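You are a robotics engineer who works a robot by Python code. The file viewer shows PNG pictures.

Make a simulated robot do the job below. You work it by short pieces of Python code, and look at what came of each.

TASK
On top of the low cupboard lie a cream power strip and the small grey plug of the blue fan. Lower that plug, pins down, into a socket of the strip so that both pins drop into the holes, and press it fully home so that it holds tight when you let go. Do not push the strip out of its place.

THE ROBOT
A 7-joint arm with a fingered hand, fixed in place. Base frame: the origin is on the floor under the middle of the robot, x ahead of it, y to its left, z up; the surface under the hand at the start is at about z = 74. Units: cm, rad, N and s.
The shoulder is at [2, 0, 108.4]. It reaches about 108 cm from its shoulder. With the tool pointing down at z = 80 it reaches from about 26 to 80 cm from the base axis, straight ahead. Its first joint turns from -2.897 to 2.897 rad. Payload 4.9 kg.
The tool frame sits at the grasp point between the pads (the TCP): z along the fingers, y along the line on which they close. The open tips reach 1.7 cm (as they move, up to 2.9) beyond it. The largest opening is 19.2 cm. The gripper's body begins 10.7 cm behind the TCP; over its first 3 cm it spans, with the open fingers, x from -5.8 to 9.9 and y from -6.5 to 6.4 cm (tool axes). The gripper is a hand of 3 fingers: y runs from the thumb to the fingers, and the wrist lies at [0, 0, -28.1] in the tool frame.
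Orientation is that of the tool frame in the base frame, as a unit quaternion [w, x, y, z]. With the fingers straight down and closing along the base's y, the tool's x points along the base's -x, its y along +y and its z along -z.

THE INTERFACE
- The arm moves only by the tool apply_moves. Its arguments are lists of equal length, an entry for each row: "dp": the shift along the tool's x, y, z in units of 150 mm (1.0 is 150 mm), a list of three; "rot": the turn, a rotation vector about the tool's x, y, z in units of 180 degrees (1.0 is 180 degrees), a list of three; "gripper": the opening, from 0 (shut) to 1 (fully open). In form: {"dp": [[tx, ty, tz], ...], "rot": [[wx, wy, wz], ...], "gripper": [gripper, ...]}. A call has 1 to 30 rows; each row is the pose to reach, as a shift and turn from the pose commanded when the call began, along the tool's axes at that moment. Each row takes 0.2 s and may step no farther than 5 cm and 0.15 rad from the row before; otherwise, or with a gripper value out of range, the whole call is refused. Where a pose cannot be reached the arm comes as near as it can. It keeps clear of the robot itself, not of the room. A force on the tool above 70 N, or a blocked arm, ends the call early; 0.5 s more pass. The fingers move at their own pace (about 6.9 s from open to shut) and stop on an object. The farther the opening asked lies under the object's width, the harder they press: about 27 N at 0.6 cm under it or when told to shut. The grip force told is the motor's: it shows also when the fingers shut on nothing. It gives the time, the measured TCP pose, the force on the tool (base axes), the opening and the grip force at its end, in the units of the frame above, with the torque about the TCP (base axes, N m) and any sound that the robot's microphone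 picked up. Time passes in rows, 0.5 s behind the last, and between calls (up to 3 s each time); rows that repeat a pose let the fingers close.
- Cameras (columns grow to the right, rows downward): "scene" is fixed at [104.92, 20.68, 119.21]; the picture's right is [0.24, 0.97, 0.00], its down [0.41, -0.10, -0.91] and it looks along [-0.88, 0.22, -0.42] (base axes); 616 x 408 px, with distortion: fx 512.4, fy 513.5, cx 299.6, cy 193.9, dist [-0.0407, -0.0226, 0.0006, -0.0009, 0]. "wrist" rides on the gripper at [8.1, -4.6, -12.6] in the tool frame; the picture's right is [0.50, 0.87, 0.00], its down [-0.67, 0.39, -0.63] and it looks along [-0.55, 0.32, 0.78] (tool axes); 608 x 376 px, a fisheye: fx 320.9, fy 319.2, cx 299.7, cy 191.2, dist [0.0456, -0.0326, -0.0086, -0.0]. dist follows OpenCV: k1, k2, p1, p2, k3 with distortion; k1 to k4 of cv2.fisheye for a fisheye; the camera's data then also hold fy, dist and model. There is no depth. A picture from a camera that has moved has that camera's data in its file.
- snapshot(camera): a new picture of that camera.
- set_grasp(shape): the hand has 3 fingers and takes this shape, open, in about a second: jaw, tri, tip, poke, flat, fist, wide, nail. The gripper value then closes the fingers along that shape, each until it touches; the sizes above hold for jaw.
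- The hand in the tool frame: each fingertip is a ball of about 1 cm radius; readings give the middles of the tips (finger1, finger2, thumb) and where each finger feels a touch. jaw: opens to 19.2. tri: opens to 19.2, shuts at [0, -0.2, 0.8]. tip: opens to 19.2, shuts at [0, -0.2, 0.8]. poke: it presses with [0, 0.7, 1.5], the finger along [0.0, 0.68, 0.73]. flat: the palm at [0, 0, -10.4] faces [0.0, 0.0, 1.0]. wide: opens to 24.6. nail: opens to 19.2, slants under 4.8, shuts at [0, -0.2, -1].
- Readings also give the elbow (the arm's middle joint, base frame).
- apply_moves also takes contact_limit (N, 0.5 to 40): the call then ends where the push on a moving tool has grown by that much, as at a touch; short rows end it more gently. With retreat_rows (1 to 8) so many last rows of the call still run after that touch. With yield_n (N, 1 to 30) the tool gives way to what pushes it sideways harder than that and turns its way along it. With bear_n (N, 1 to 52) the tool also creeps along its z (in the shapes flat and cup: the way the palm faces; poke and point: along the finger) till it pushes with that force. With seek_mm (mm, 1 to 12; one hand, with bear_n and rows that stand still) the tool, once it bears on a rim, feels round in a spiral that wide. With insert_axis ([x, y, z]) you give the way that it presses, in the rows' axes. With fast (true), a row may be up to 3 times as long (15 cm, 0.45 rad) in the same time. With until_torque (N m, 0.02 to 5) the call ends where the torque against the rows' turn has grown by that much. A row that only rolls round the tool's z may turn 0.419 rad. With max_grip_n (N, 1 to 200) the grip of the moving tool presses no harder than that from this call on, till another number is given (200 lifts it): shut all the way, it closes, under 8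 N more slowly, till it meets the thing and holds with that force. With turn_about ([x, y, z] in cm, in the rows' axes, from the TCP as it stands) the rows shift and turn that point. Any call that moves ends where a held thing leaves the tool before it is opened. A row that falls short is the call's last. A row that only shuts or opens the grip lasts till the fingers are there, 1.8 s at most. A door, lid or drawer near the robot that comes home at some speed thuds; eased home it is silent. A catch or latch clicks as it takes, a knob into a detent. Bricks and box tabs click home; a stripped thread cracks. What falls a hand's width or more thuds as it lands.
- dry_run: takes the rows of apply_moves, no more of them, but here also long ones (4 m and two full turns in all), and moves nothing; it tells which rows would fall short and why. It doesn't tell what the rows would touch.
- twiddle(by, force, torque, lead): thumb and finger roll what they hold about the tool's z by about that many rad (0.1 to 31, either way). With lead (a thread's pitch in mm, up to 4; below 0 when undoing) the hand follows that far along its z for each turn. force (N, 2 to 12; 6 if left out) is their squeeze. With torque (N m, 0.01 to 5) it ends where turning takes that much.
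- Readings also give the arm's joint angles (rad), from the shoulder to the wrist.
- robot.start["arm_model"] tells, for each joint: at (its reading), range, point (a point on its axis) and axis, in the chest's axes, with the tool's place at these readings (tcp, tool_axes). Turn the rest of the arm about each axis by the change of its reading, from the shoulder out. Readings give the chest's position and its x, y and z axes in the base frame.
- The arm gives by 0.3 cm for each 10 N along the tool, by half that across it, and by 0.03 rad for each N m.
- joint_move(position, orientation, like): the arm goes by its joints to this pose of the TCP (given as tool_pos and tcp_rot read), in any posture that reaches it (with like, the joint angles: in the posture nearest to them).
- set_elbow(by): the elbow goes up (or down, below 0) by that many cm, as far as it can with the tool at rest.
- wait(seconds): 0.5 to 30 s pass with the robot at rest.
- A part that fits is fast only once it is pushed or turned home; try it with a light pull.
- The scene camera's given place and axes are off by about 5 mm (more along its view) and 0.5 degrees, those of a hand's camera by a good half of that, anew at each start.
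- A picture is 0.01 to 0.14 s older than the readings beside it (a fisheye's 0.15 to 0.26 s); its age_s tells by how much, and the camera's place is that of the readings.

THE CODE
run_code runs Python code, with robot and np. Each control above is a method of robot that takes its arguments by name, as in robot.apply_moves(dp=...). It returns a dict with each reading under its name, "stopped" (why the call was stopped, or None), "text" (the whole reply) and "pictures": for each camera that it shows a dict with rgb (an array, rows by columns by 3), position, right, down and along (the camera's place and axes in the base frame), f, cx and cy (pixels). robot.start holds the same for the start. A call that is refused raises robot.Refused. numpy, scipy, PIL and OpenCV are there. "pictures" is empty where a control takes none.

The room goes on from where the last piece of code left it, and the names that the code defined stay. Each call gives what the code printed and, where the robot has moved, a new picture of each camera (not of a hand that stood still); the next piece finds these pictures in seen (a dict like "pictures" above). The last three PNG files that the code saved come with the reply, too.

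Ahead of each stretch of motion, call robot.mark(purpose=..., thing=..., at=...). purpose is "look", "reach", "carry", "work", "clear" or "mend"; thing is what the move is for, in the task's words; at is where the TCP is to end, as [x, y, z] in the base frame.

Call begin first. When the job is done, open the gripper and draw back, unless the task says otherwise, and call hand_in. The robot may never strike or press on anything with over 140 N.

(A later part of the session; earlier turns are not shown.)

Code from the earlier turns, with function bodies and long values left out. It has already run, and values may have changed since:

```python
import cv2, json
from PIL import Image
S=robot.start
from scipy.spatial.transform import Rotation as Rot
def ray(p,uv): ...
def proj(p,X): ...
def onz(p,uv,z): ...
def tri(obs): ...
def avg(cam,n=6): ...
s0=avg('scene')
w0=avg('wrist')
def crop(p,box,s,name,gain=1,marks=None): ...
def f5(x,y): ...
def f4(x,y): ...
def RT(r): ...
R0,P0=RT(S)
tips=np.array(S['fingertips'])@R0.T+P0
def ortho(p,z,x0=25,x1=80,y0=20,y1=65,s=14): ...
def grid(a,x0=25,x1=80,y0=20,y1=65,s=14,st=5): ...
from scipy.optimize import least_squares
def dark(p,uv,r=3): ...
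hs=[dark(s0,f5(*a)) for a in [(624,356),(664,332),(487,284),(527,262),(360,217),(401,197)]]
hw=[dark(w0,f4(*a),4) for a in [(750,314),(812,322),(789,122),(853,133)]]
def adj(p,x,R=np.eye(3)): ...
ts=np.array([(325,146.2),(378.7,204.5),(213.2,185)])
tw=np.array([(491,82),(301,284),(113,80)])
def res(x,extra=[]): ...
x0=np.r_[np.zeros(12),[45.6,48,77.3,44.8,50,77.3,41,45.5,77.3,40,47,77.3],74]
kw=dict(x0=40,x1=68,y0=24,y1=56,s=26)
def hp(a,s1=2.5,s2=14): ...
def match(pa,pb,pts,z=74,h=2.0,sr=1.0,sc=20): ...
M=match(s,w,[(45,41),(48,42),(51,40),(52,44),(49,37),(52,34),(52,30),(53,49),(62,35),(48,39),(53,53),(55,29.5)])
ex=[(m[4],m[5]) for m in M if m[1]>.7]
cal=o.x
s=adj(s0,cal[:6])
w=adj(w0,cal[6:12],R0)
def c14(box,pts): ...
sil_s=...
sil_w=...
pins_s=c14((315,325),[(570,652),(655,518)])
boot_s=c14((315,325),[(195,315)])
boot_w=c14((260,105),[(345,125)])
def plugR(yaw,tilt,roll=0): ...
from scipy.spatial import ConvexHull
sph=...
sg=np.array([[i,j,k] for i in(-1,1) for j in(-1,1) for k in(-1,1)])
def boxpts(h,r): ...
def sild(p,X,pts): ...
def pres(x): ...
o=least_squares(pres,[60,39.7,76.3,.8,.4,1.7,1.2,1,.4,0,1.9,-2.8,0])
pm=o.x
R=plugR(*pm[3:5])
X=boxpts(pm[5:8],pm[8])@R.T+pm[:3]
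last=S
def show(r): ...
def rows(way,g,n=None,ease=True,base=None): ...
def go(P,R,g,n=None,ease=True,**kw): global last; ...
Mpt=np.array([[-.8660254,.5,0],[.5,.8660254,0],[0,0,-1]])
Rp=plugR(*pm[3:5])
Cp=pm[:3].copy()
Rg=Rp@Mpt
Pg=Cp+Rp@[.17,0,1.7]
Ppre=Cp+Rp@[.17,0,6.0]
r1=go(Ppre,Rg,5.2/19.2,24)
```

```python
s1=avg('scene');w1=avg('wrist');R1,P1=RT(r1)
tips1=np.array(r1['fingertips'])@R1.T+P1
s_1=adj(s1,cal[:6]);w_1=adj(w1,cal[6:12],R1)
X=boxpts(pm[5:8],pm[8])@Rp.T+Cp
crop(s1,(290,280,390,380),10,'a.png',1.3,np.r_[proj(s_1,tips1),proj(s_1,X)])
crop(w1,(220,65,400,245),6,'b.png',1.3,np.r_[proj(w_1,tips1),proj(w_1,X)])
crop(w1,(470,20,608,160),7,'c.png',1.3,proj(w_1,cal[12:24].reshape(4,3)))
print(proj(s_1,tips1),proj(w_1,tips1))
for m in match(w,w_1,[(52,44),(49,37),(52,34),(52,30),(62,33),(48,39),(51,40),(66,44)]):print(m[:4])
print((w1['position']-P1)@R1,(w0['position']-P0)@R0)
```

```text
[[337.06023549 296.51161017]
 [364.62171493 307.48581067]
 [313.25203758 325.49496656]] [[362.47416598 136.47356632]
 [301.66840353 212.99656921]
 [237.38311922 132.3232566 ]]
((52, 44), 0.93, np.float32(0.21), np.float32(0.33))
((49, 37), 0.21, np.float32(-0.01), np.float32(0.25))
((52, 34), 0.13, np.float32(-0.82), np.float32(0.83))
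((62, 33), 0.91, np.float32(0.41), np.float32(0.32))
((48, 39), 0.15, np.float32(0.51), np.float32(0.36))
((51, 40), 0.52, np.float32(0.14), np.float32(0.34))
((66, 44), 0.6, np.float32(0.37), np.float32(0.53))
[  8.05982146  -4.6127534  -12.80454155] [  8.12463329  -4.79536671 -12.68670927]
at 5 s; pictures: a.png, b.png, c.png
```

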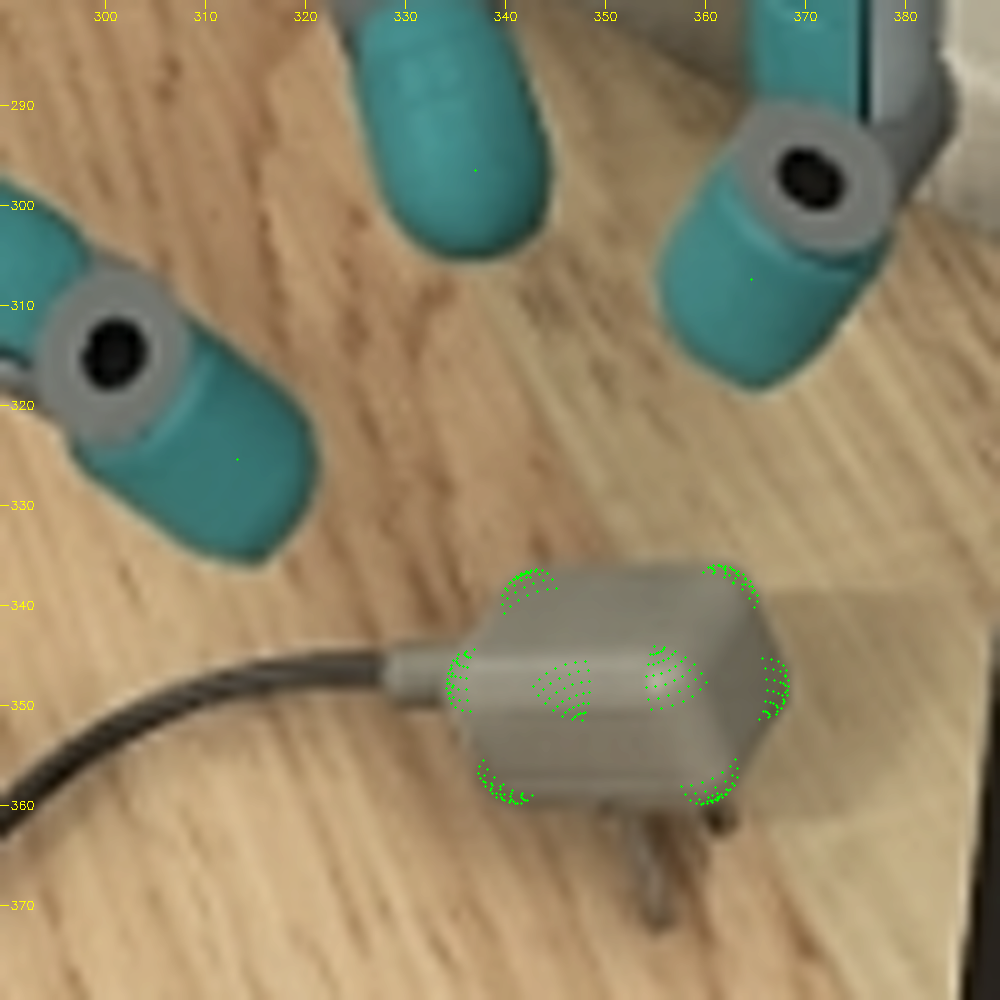

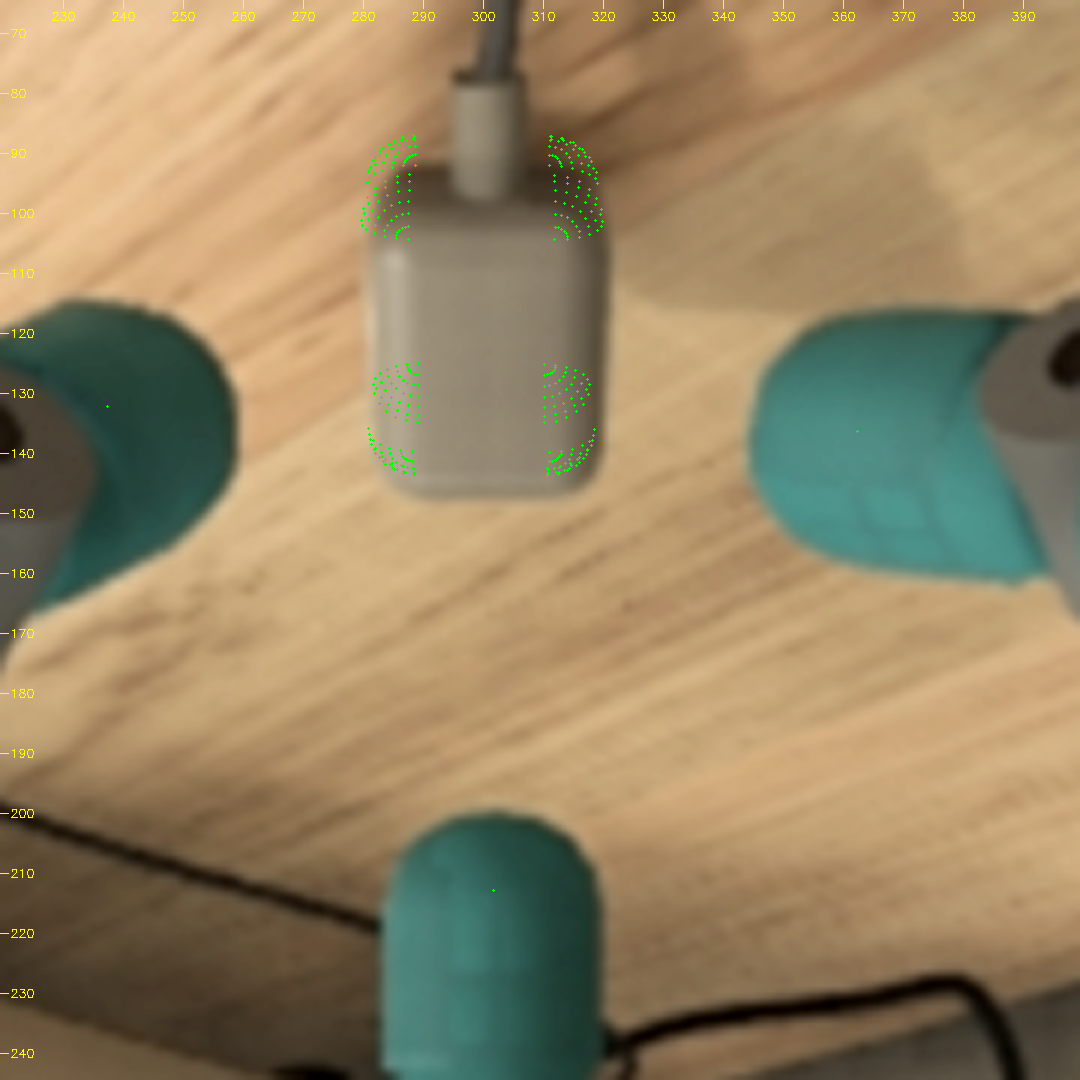

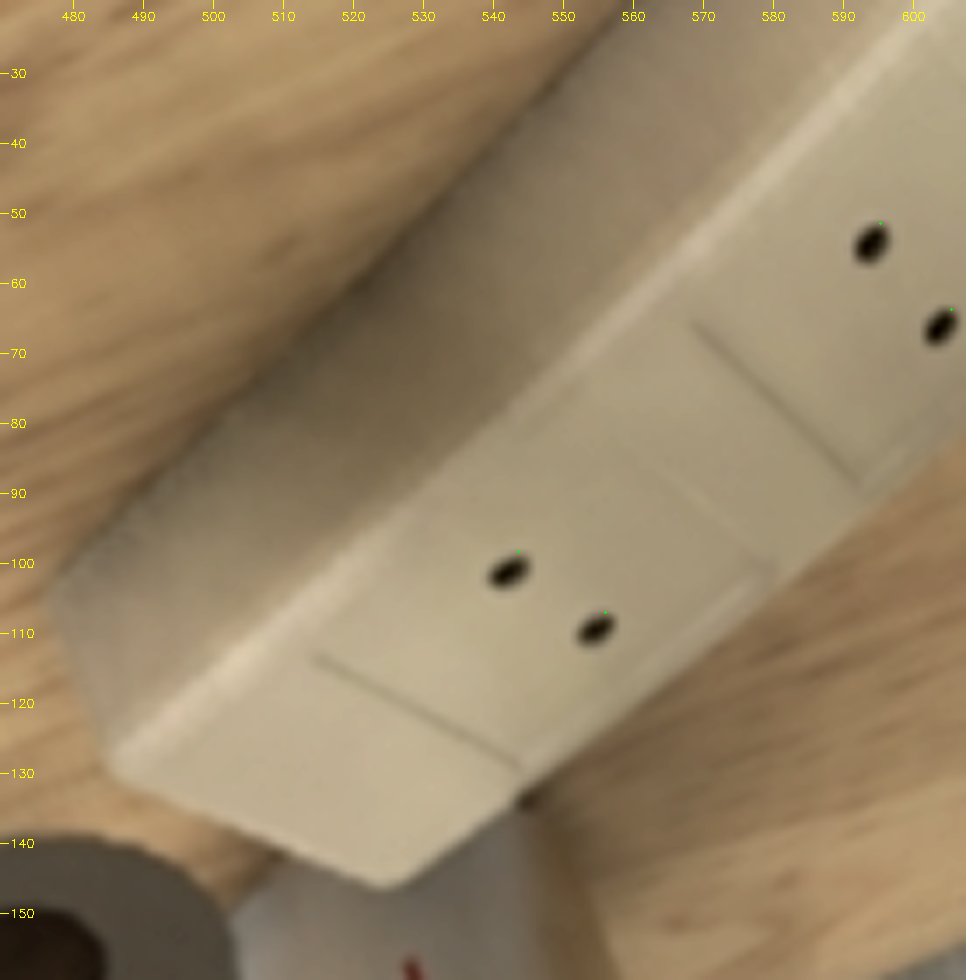

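```python
q=robot.snapshot(camera='wrist');print(q['text'],q.keys(),q['pictures']['wrist']['position'],w1['position'],seen['wrist']['position'], r1['pictures'].keys())
def cs(box,sc,pts): return np.array([(box[0]+x/sc-.5,box[1]+y/sc-.5) for x,y in pts])
hw1=np.array([dark(w1,u,5) for u in cs((470,20),7,[(508,571),(596,629),(871,244)])]+[cs((470,20),7,[(940,327)])[0]]);print(hw1)
crop(w1,(265,70,335,155),12,'b.png',1.6)
for ww,R_ in((w0,R0),(w1,R1)): print(np.round(np.array([ww[k] for k in('right','down','along')])@R_,4))
am=S['arm_model']
def fk(r):
    T=np.eye(3);t=np.zeros(3)
    for a0,a,p,ax in zip(am['at'],r['joint angles'],am['point'],am['axis']):
        Q=Rot.from_rotvec(np.array(ax)/np.linalg.norm(ax)*(a-a0)).as_matrix();p=np.array(p)
        t=t+T@(p-Q@p);T=T@Q
    return T@np.array(am['tool_axes']).T,T@am['tcp']+t+np.array(r['chest position'])
for r in(S,r1):
    a,b=fk(r);print(b,r['tool_pos'],Rot.from_matrix(a@RT(r)[0].T).as_rotvec())
print(Rot.from_matrix(Rg@R1.T).as_rotvec())
```

```text
taken dict_keys(['stopped', 'text', 'taken', 'pictures']) [49.17 28.45 90.13] [49.17 28.45 90.13] [49.17 28.45 90.13] dict_keys([])
[[542.28868447 101.2780204 ]
 [554.75063636 109.53015009]
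 [594.02439707  54.44677524]
 [603.78571429  66.21428571]]
[[ 0.4992  0.8664 -0.0032]
 [-0.6732  0.3855 -0.631 ]
 [-0.5456  0.3173  0.7758]]
[[ 0.5006  0.8657  0.0012]
 [-0.6699  0.3883 -0.6328]
 [-0.5482  0.3159  0.7743]]
[51.5782434  36.27076442 96.58154225] [51.66, 36.36, 96.5] [0.00250742 0.00157896 0.00013341]
[58.52893247 38.02222252 82.17372663] [58.63, 38.3, 82.15] [-0.00038962 -0.00033059 -0.00019343]
[ 0.00235101 -0.00158268 -0.00185805]
at 5 s; pictures: b.png
```

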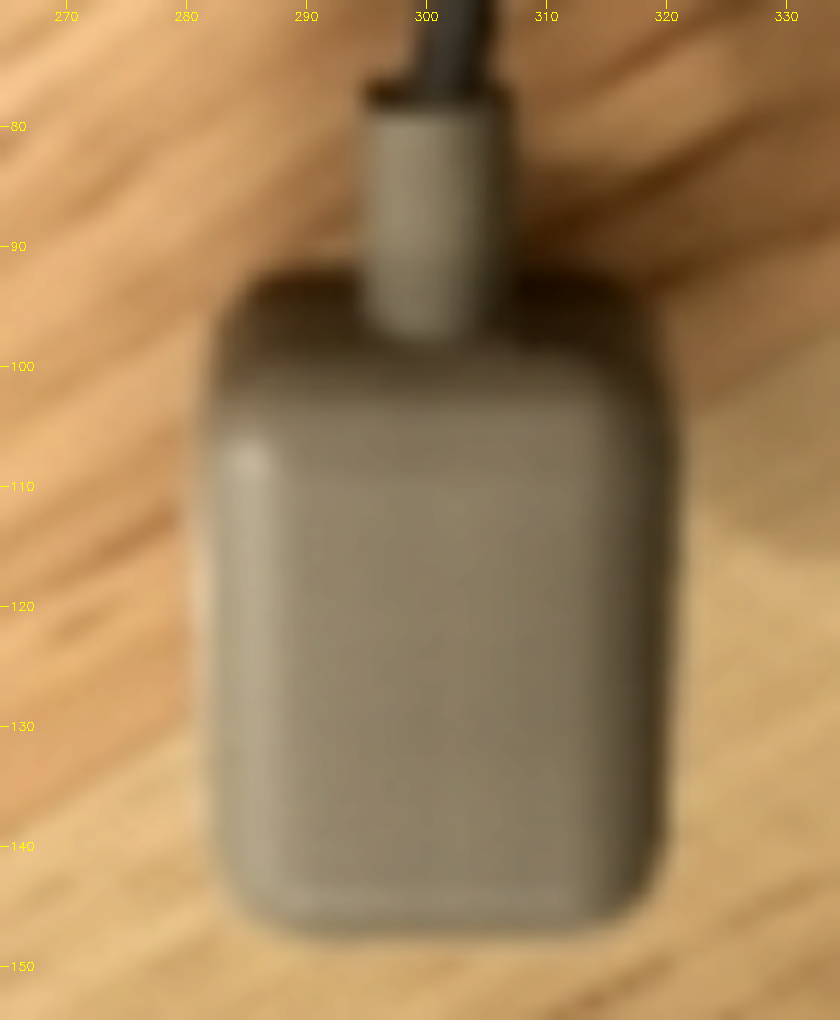

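```python
sil_w1=cs((265,70),12,[(205,370),(222,310),(262,274),(320,269),(560,268),(620,280),(658,325),(678,420),(679,520),(676,650),(671,800),(655,880),(610,928),(520,937),(420,938),(310,938),(245,918),(212,870),(203,750),(200,600),(198,470)])
boot_w1=cs((265,70),12,[(438,92)])
M2=match(w,w_1,[(52,44),(62,33),(53,41.5),(64,34),(66,36),(54,45),(63,46),(66,43),(69,40),(53,38),(60,46.5)],h=1.3,sr=.9)
for m in M2: print(m[:4])
ex2=[(m[4],m[5]) for m in M2 if m[1]>.8]
ts1=np.array([(336.3,296.8),(364.7,308.2),(312.5,326)])
def ba(x):
    s=adj(s0,x[:6]);w=adj(adj(w0,x[6:12],R0),x[38:44]);v=adj(adj(w1,x[6:12],R1),x[44:50]);H=x[12:24].reshape(4,3)
    pn=np.array([.07]*3+[.002]*3)
    r=[x[:3]/.7,x[3:6]/.012,x[6:9]/.3,x[9:12]/.006,x[38:44]/pn,x[44:50]/pn,((proj(s,tips)-ts)/1.2).ravel(),((proj(s,tips1)-ts1)/1.2).ravel(),((proj(w,tips)-tw)/3).ravel(),
       ((proj(s,H)-np.array(hs[:4]))/.25).ravel(),((proj(w,H)-np.array(hw))/.25).ravel(),((proj(v,H)-hw1)/.4).ravel(),(H[:,2]-H[:,2].mean())/.02,[(x[24]-74)/.5]]
    for a,b in ex: r.append((onz(s,a,x[24])-onz(w,b,x[24]))[:2]/[.08,.04])
    for a,b in ex2: r.append((onz(w,a,x[24])-onz(v,b,x[24]))[:2]/[.08,.04])
    y=x[25:38];C=y[:3];R=plugR(y[3],y[4]);h=y[5:8];rr=y[8];px,pl,bx,bz=y[9:13]
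    X=boxpts(h,rr)@R.T+C
    pins=np.array([[px,-.95,-h[2]-pl+.2],[px,.95,-h[2]-pl+.2]])@R.T+C;b=np.array([bx,0,bz])@R.T+C
    r+=[sild(s,X,sil_s)/.4,sild(w,X,sil_w)/.4,sild(v,X,sil_w1)/.4,(proj(s,pins)-pins_s).ravel()/.5,(proj(s,b)-boot_s).ravel()/.7,(proj(w,b)-boot_w).ravel()/.7,(proj(v,b)-boot_w1).ravel()/1,[(pins[0,2]-.2-x[24])/.1,(rr-.4)/.2,(pl-1.9)/.3,px/.2]]
    return np.concatenate(r)
o=least_squares(ba,np.r_[cal,pm,np.zeros(12)],x_scale='jac');B=o.x
np.set_printoptions(suppress=True,precision=3,linewidth=150)
print(o.cost,B[:12],B[12:24].reshape(4,3),B[24],B[25:38],np.degrees(B[28:30]),B[38:],sep='\n')
```

```text
((52, 44), 0.95, np.float32(0.21), np.float32(0.34))
((62, 33), 0.94, np.float32(0.39), np.float32(0.33))
((53, 41.5), 0.96, np.float32(0.23), np.float32(0.34))
((64, 34), 0.92, np.float32(0.42), np.float32(0.36))
((66, 36), 0.75, np.float32(0.4), np.float32(0.42))
((54, 45), 0.97, np.float32(0.23), np.float32(0.36))
((63, 46), 0.35, np.float32(0.57), np.float32(0.49))
((66, 43), 0.71, np.float32(0.36), np.float32(0.44))
((69, 40), 0.23, np.float32(0.82), np.float32(0.79))
((53, 38), 0.34, np.float32(-0.1), np.float32(0.35))
((60, 46.5), 0.47, np.float32(0.35), np.float32(-0.54))
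18.012732058981765
[-0.642  0.77  -0.367  0.005 -0.001 -0.019  0.1   -0.218 -0.225 -0.002  0.     0.001]
[[45.747 48.88  76.762]
 [44.865 50.556 76.763]
 [40.889 46.306 76.754]
 [39.989 47.981 76.752]]
74.09381734243466
[60.229 39.913 76.671  0.803  0.418  1.749  1.259  1.036  0.538 -0.014  1.768 -3.048  0.217]
[46.015 23.976]
[ 0.053  0.051 -0.002  0.    -0.002  0.002 -0.038 -0.076 -0.02  -0.     0.002 -0.001]
at 5 s; pictures: none, as the robot has not moved
```

```python
cal=B[:25];pm=B[25:38]
cmd=(Rg,Ppre)
def go(P,R,g,n=None,ease=True,hold=[],**kw):
    global last,cmd
    a=rows((P,R),g,n,ease,base=cmd)
    for gg in hold:
        a['dp'].append(a['dp'][-1]);a['rot'].append(a['rot'][-1]);a['gripper'].append(float(gg))
    last=robot.apply_moves(**a,**kw);show(last)
    cmd=(R,np.array(P,float)) if not last['stopped'] else RT(last)
    return last
Rp=plugR(*pm[3:5]);Cp=pm[:3].copy();Rg=Rp@Mpt
Pg=Cp+Rp@[.22,0,.95]
robot.mark(purpose='reach',thing='grey plug of the fan',at=Pg.round(1).tolist())
r2=go(Pg,Rg,4.4/19.2,7,hold=[0,0,0])
s2=avg('scene');w2=avg('wrist');R2,P2=RT(r2)
s=adj(s0,cal[:6]);w_2=adj(w2,cal[6:12],R2)
X=boxpts(pm[5:8],pm[8])@Rp.T+Cp;t2=np.array(r2['fingertips'])@R2.T+P2
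crop(s2,(300,295,400,385),10,'a.png',1.3,np.r_[proj(s,t2),proj(s,X)])
crop(w2,(220,95,400,245),6,'b.png',1.3,np.r_[proj(w_2,t2),proj(w_2,X)])
```

```text
t: 8.9
tool_pos: [60.15, 39.77, 77.51]
tcp_rot: [0.162, -0.139, 0.969, 0.127]
ft_force: [-0.4, 0.1, -0.6]
mean force: [0.16, -0.09, 0.6]
moment: [-0.05, 0.02, 0.02]
opening: 2.71
grip_force: 26.8
shape: jaw
fingertips: [[1.56, 1.51, 0.47], [-0.94, 0.52, 0.17], [-0.05, -1.98, 0.57]]
touch: [[1.24, 1.11, 0.72], [-0.44, 0.36, 0.34], [0.28, -1.54, 0.65]]
joint angles: [-0.675, 0.593, 0.34, 1.422, 0.141, 0.377, -1.3]
elbow: [22.98, 17.0, 130.86]
joints allow a turn about the tool's z of: [4.189, -1.571]
chest position: [-0.01, -0.1, 108.41]
chest axes: [[1.0, 0.0, -0.0001], [0.0, 1.0, -0.0001], [0.0001, 0.0001, 1.0]]
at 9 s; pictures: scene, wrist, a.png, b.png
```

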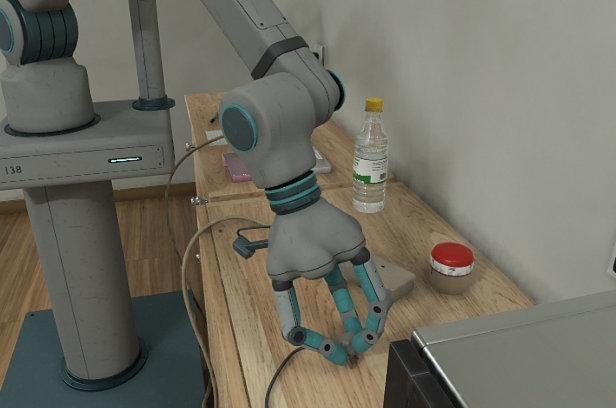

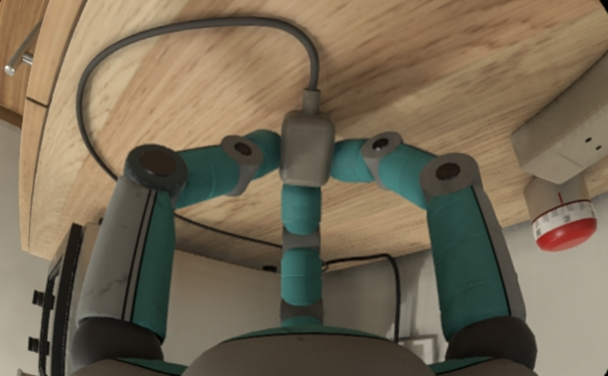

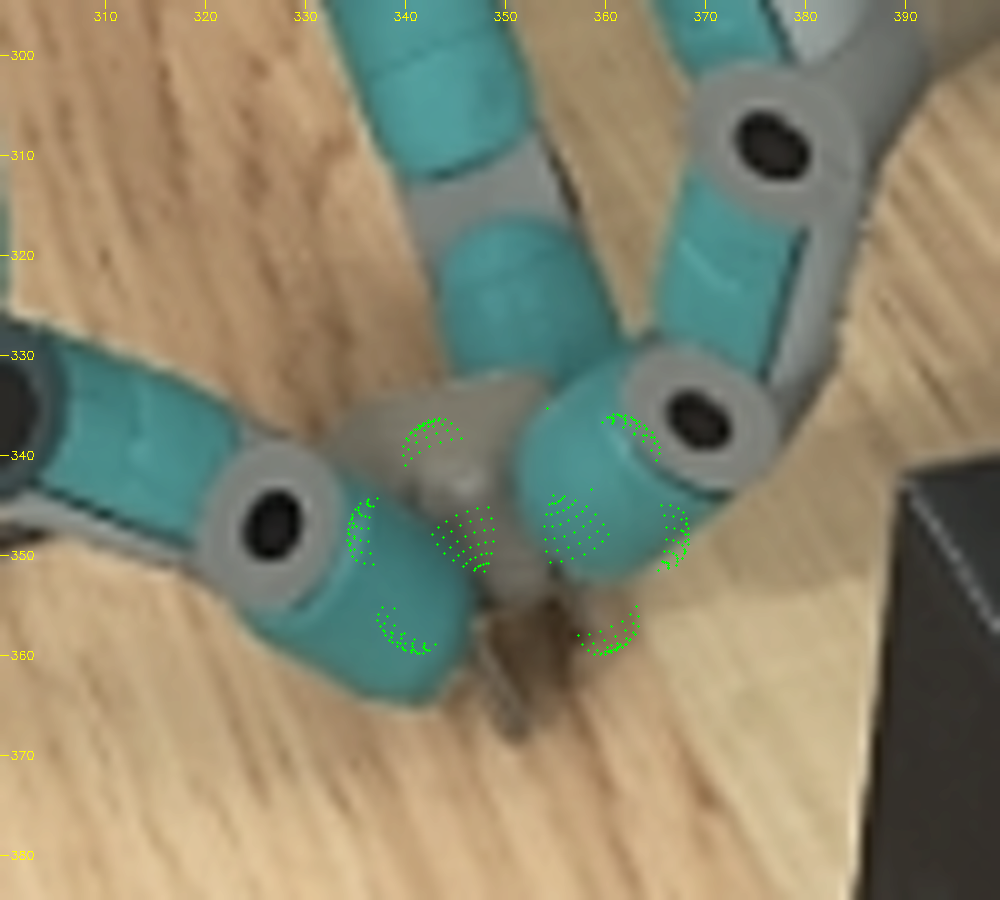

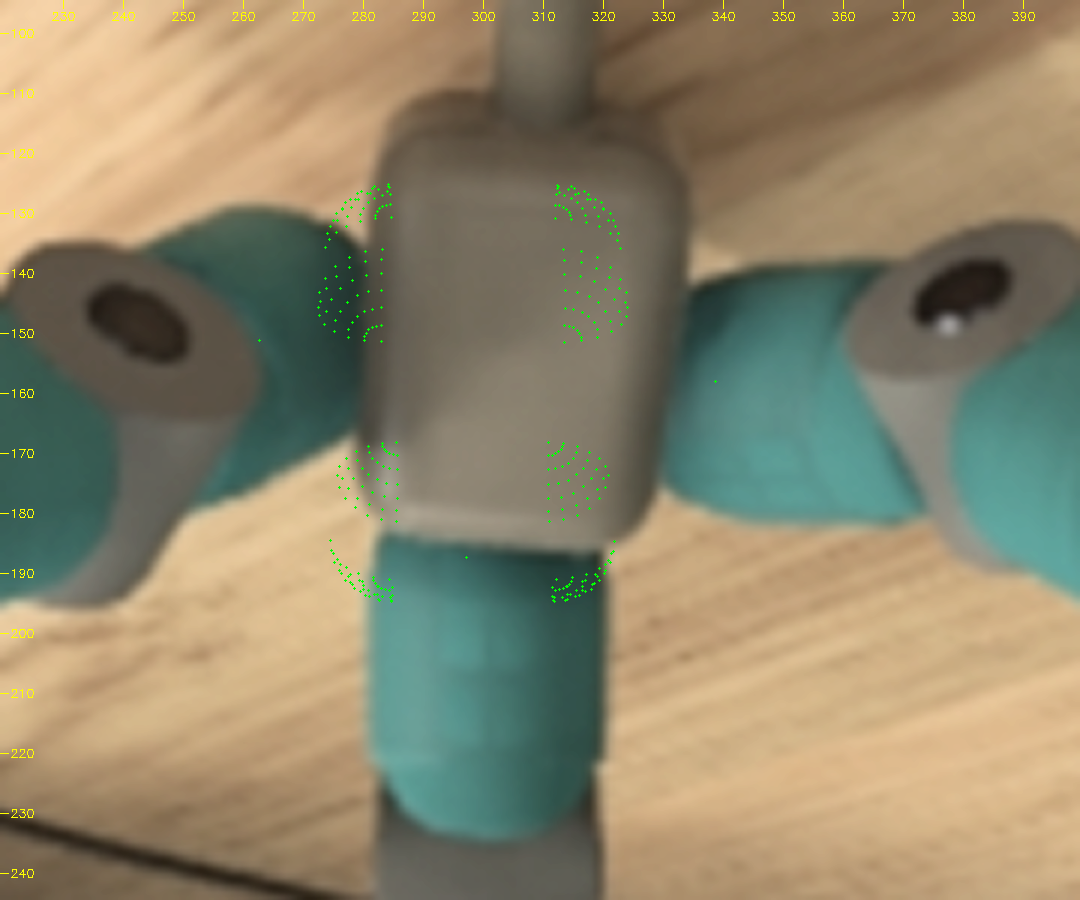

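```python
crop(s2,(320,320,380,380),16,'a.png',1.8)
crop(w2,(262,80,352,195),9,'b.png',1.8)
```

```text
at 9 s; pictures: a.png, b.png
```

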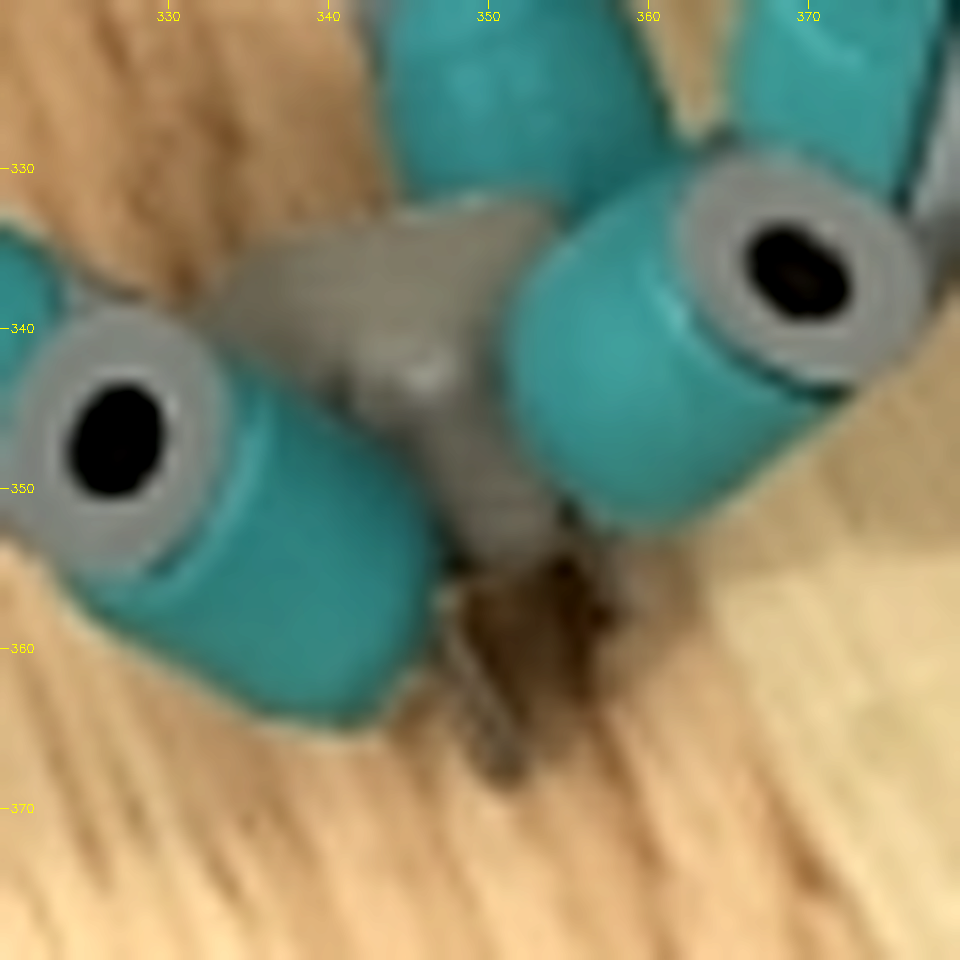

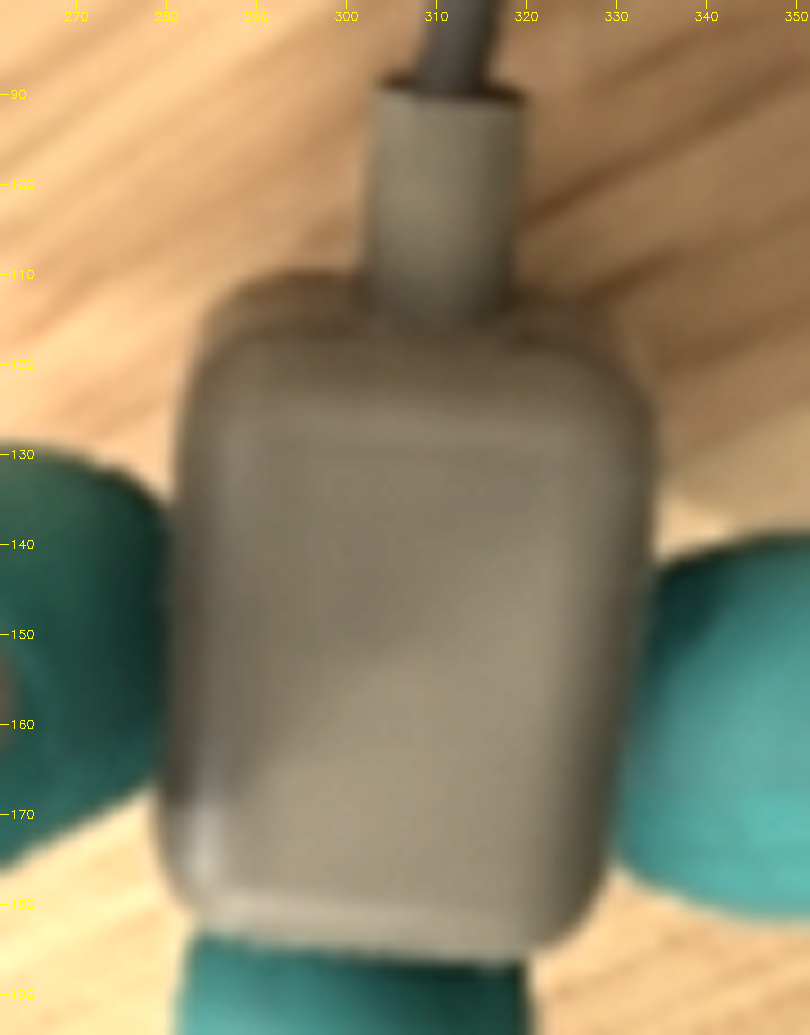

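```python
def wcam(p,R,P):
    q=dict(p);q['position']=P+R@[8.09,-4.66,-12.68]
    rr=np.array([.5,.8660254,0]);al=np.array([-.5470,.3158,.7753]);al/=np.linalg.norm(al)
    q['right']=R@rr;q['along']=R@al;q['down']=R@np.cross(al,rr)
    return adj(q,cal[6:12],R)
print((w2['position']-P2)@R2,Pg)
sil_w2=cs((262,80),9,[(200,330),(235,290),(300,270),(350,272),(560,285),(610,310),(645,380),(659,440),(656,520),(645,620),(630,730),(614,850),(590,915),(540,955),(480,960),(380,952),(280,943),(210,930),(170,890),(153,830),(160,700),(168,560),(178,430)])
boot_w2=cs((262,80),9,[(452,105)])
sil_s2=cs((320,320),16,[(270,240),(340,222),(420,205),(500,190),(550,205),(510,575),(225,285)])
pins_s2=cs((320,320),16,[(503,765),(590,612)])
h=pm[5:8];BX=boxpts(h,pm[8]);PINS=np.array([[0,-.95,-h[2]-pm[10]+.2],[0,.95,-h[2]-pm[10]+.2]]);BOOT=np.array([pm[11],0,pm[12]])
Pm=(P2+Pg)/2;v=wcam(w2,R2,Pm)
def f(y):
    R=plugR(*y[3:6]);C=y[:3];X=BX@R.T+C
    return np.r_[sild(s,X,sil_s2)/.6,sild(v,X,sil_w2)/.5,((proj(s,PINS@R.T+C)-pins_s2)/[[.6],[1.2]]).ravel(),(proj(v,R@BOOT+C)-boot_w2).ravel()/1.5]
o=least_squares(f,np.r_[Cp,pm[3:5],0]);y=o.x;print(o.cost,y[:3],np.degrees(y[3:]),np.sqrt(np.diag(np.linalg.inv(o.jac.T@o.jac))),o.fun)
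Rq=plugR(*y[3:6]);Rh=R2.T@Rq;Ch=R2.T@(y[:3]-Pm)
print(Ch,Rh,'touch in plug',(np.array(r2['touch'])-Ch)@Rh,'tips in plug',(np.array(r2['fingertips'])-Ch)@Rh,sep='\n')
X=np.r_[BX,PINS]@Rq.T+y[:3]
crop(s2,(320,320,380,380),16,'a.png',1.8,proj(s,X))
crop(w2,(262,80,352,195),9,'b.png',1.8,proj(v,X))
```

```text
[  8.197  -4.446 -12.853] [60.101 39.78  77.628]
10.469192990687235 [59.328 39.236 76.52 ] [41.221 34.425  4.528] [0.016 0.02  0.016 0.01  0.025 0.016] [ 0.127  0.624  0.827  0.851  0.355 -0.253 -1.468 -0.288 -0.516  0.145  0.592  1.453  0.211 -1.279 -0.91   0.263  0.56   0.247 -0.014 -1.168 -0.224
  0.48   0.407  0.112  0.029 -0.667  0.316  0.226  0.028 -0.728 -0.664  0.43   0.872 -0.451 -0.163 -2.536]
[ 1.214 -0.464  0.581]
[[-0.885  0.441  0.149]
 [ 0.426  0.897 -0.12 ]
 [-0.187 -0.042 -0.982]]
touch in plug
[[ 0.622  1.417 -0.32 ]
 [ 1.861  0.02  -0.108]
 [ 0.356 -1.379 -0.078]]
tips in plug
[[ 0.556  1.927 -0.075]
 [ 2.403 -0.049 -0.035]
 [ 0.475 -1.916  0.004]]
at 9 s; pictures: a.png, b.png
```

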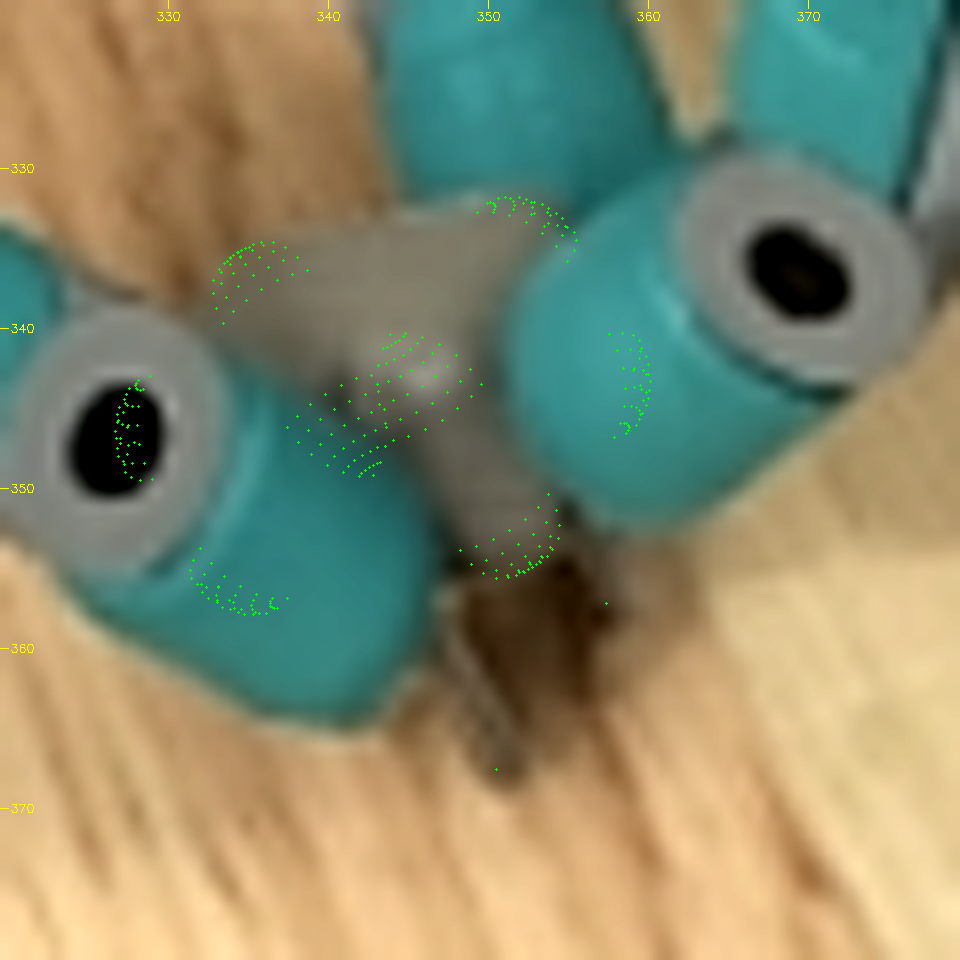

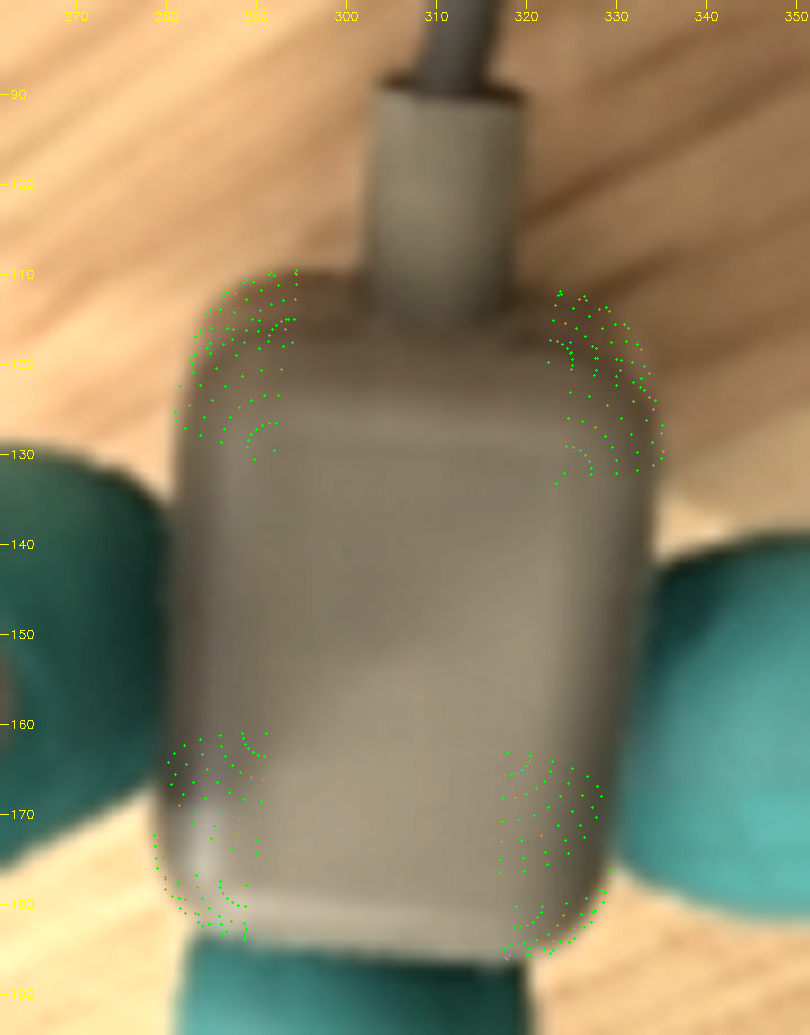

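```python
H=cal[12:24].reshape(4,3);Sock=H[:2].mean(0);dd=Sock-H[2:].mean(0);syaw=np.arctan2(dd[1],dd[0]);Rs=plugR(syaw,0)
print(Sock,np.degrees(syaw),'bottle',onz(s,(369,205),74.1),'timer',onz(s,(450,280),74.1))
Chov=Sock+[0,0,1.0+2.8];Rt=Rs@Rh.T;Pt=Chov-Rt@Ch
def path(poses,g,**kw):
    global last,cmd
    Rb,Pb=cmd
    a=dict(dp=[(Rb.T@(P-Pb)/15).tolist() for P,R in poses],rot=[(Rot.from_matrix(Rb.T@R).as_rotvec()/np.pi).tolist() for P,R in poses],gripper=[float(x) for x in (g if np.ndim(g) else [g]*len(poses))])
    d=robot.dry_run(**a)['text'];print(d);assert 'every row is in reach' in d
    last=robot.apply_moves(**a,**kw);show(last)
    cmd=(poses[-1][1],np.array(poses[-1][0])) if not last['stopped'] else RT(last)
    return last
def bez(c,t): return (1-t)**3*c[0]+3*(1-t)**2*t*c[1]+3*(1-t)*t*t*c[2]+t**3*c[3]
def slerp(Ra,Rb,t): return Ra@Rot.from_rotvec(t*Rot.from_matrix(Ra.T@Rb).as_rotvec()).as_matrix()
sm=lambda t:np.clip(t,0,1)**2*(3-2*np.clip(t,0,1))
c=[Pg,Pg+[-.5,0,8],Pt+[1,-.7,4],Pt]
T=sm(np.arange(1,21)/20)
robot.mark(purpose='carry',thing='grey plug to the socket of the strip',at=Pt.round(1).tolist())
r3=path([(bez(c,t),slerp(Rg,Rt,sm((t-.03)/.92))) for t in T],0)
s3=avg('scene');w3=avg('wrist');R3,P3=RT(r3);Pm=(P3+Pt)/2;v=wcam(w3,R3,Pm)
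X=(np.r_[BX,PINS]@Rh.T+Ch)@R3.T+Pm
crop(s3,(340,215,420,285),14,'a.png',1.5,np.r_[proj(s,X),proj(s,H)])
crop(w3,(220,20,400,200),6,'b.png',1.3,np.r_[proj(v,X),proj(v,H)])
```

```text
[45.306 49.718 76.763] 27.875989196964188 bottle [19.972 58.631 74.1  ] timer [47.356 60.874 74.1  ]
every row is in reach
fingertips at the last pose, as now bent (base frame): [[44.9, 51.7, 80.5], [47.4, 50.8, 80.5], [46.5, 48.2, 80.6]]
t: 13.3
tool_pos: [46.67, 50.35, 80.93]
tcp_rot: [-0.077, -0.016, 0.995, -0.059]
ft_force: [-0.4, -0.1, 0.0]
moment: [0.02, 0.01, 0.01]
opening: 2.75
grip_force: 18.9
shape: jaw
fingertips: [[1.84, 1.4, 0.65], [-0.92, 0.67, 0.21], [-0.04, -2.05, 0.68]]
touch: [[1.43, 0.83, 0.56], [-0.31, 0.35, 0.41], [0.16, -1.6, 0.68]]
joint angles: [-0.927, 0.969, 0.11, 0.944, 0.051, 1.306, -0.695]
elbow: [21.47, 26.34, 123.51]
joints allow a turn about the tool's z of: [3.665, -2.269]
chest position: [-0.01, -0.1, 108.41]
chest axes: [[1.0, 0.0, -0.0001], [0.0, 1.0, -0.0001], [0.0001, 0.0001, 1.0]]
at 13 s; pictures: scene, wrist, a.png, b.png
```

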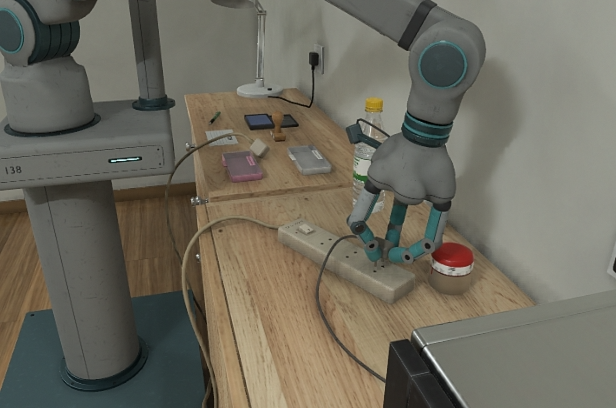

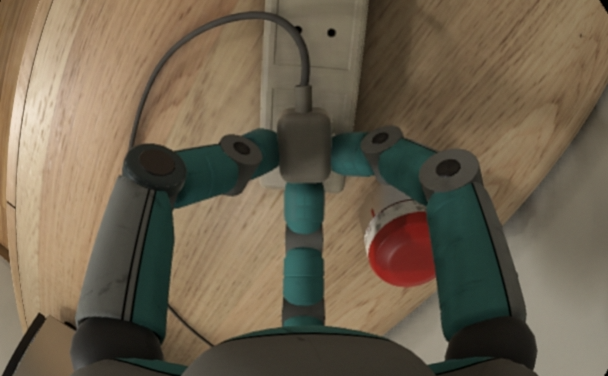

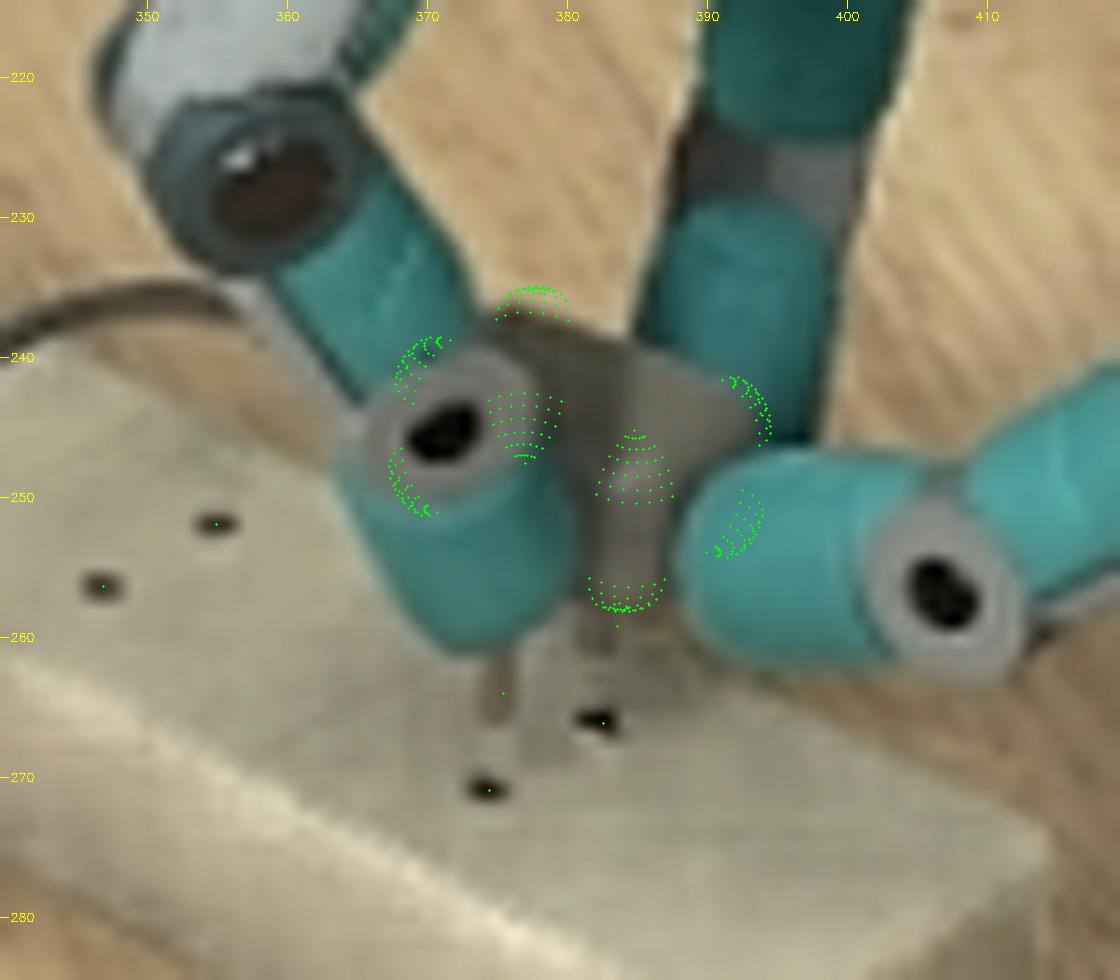

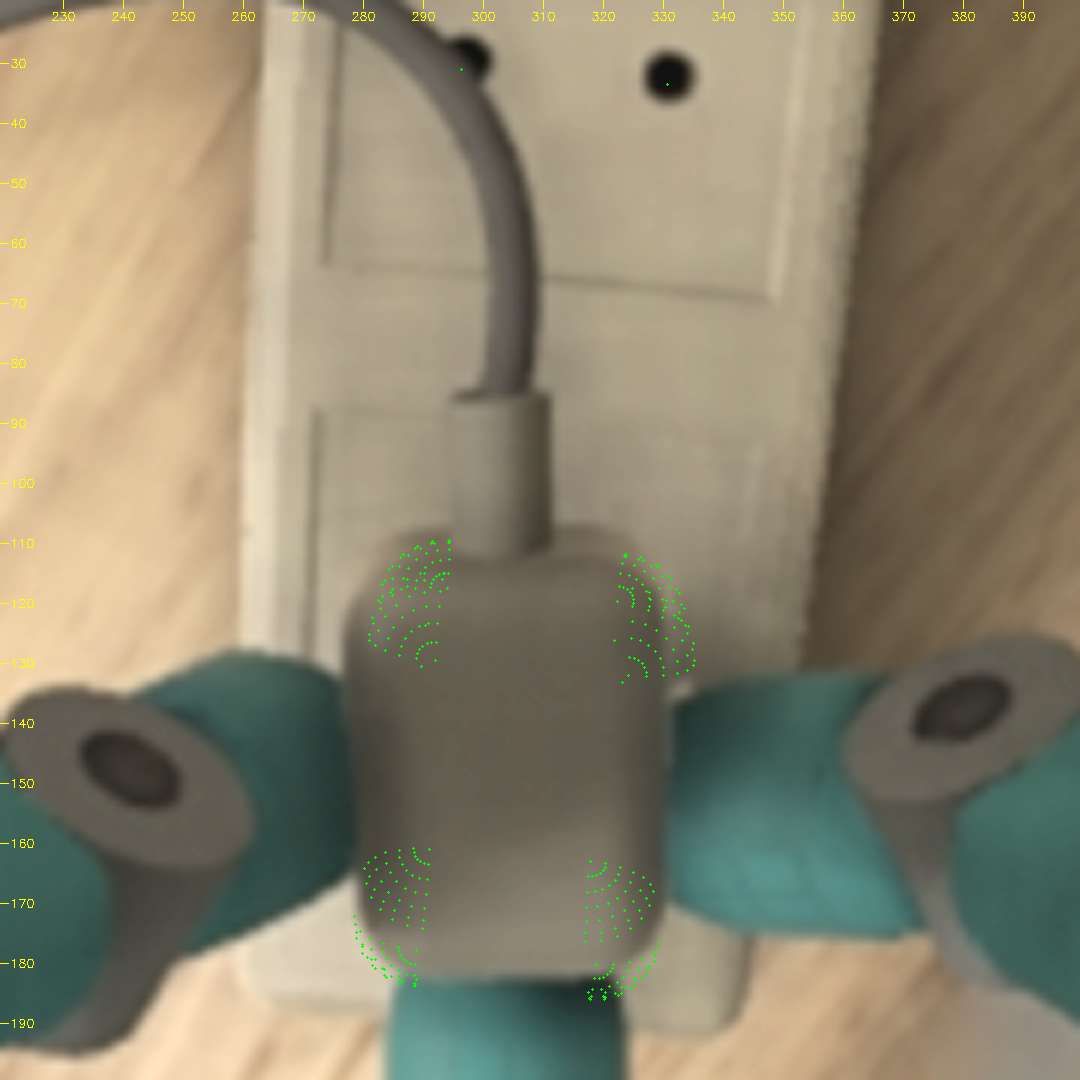

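```python
s3=avg('scene',12);w3=avg('wrist',8)
crop(s3,(360,228,410,278),20,'a.png',2.0)
crop(w3,(262,80,352,195),9,'b.png',1.8)
```

```text
at 13 s; pictures: a.png, b.png
```

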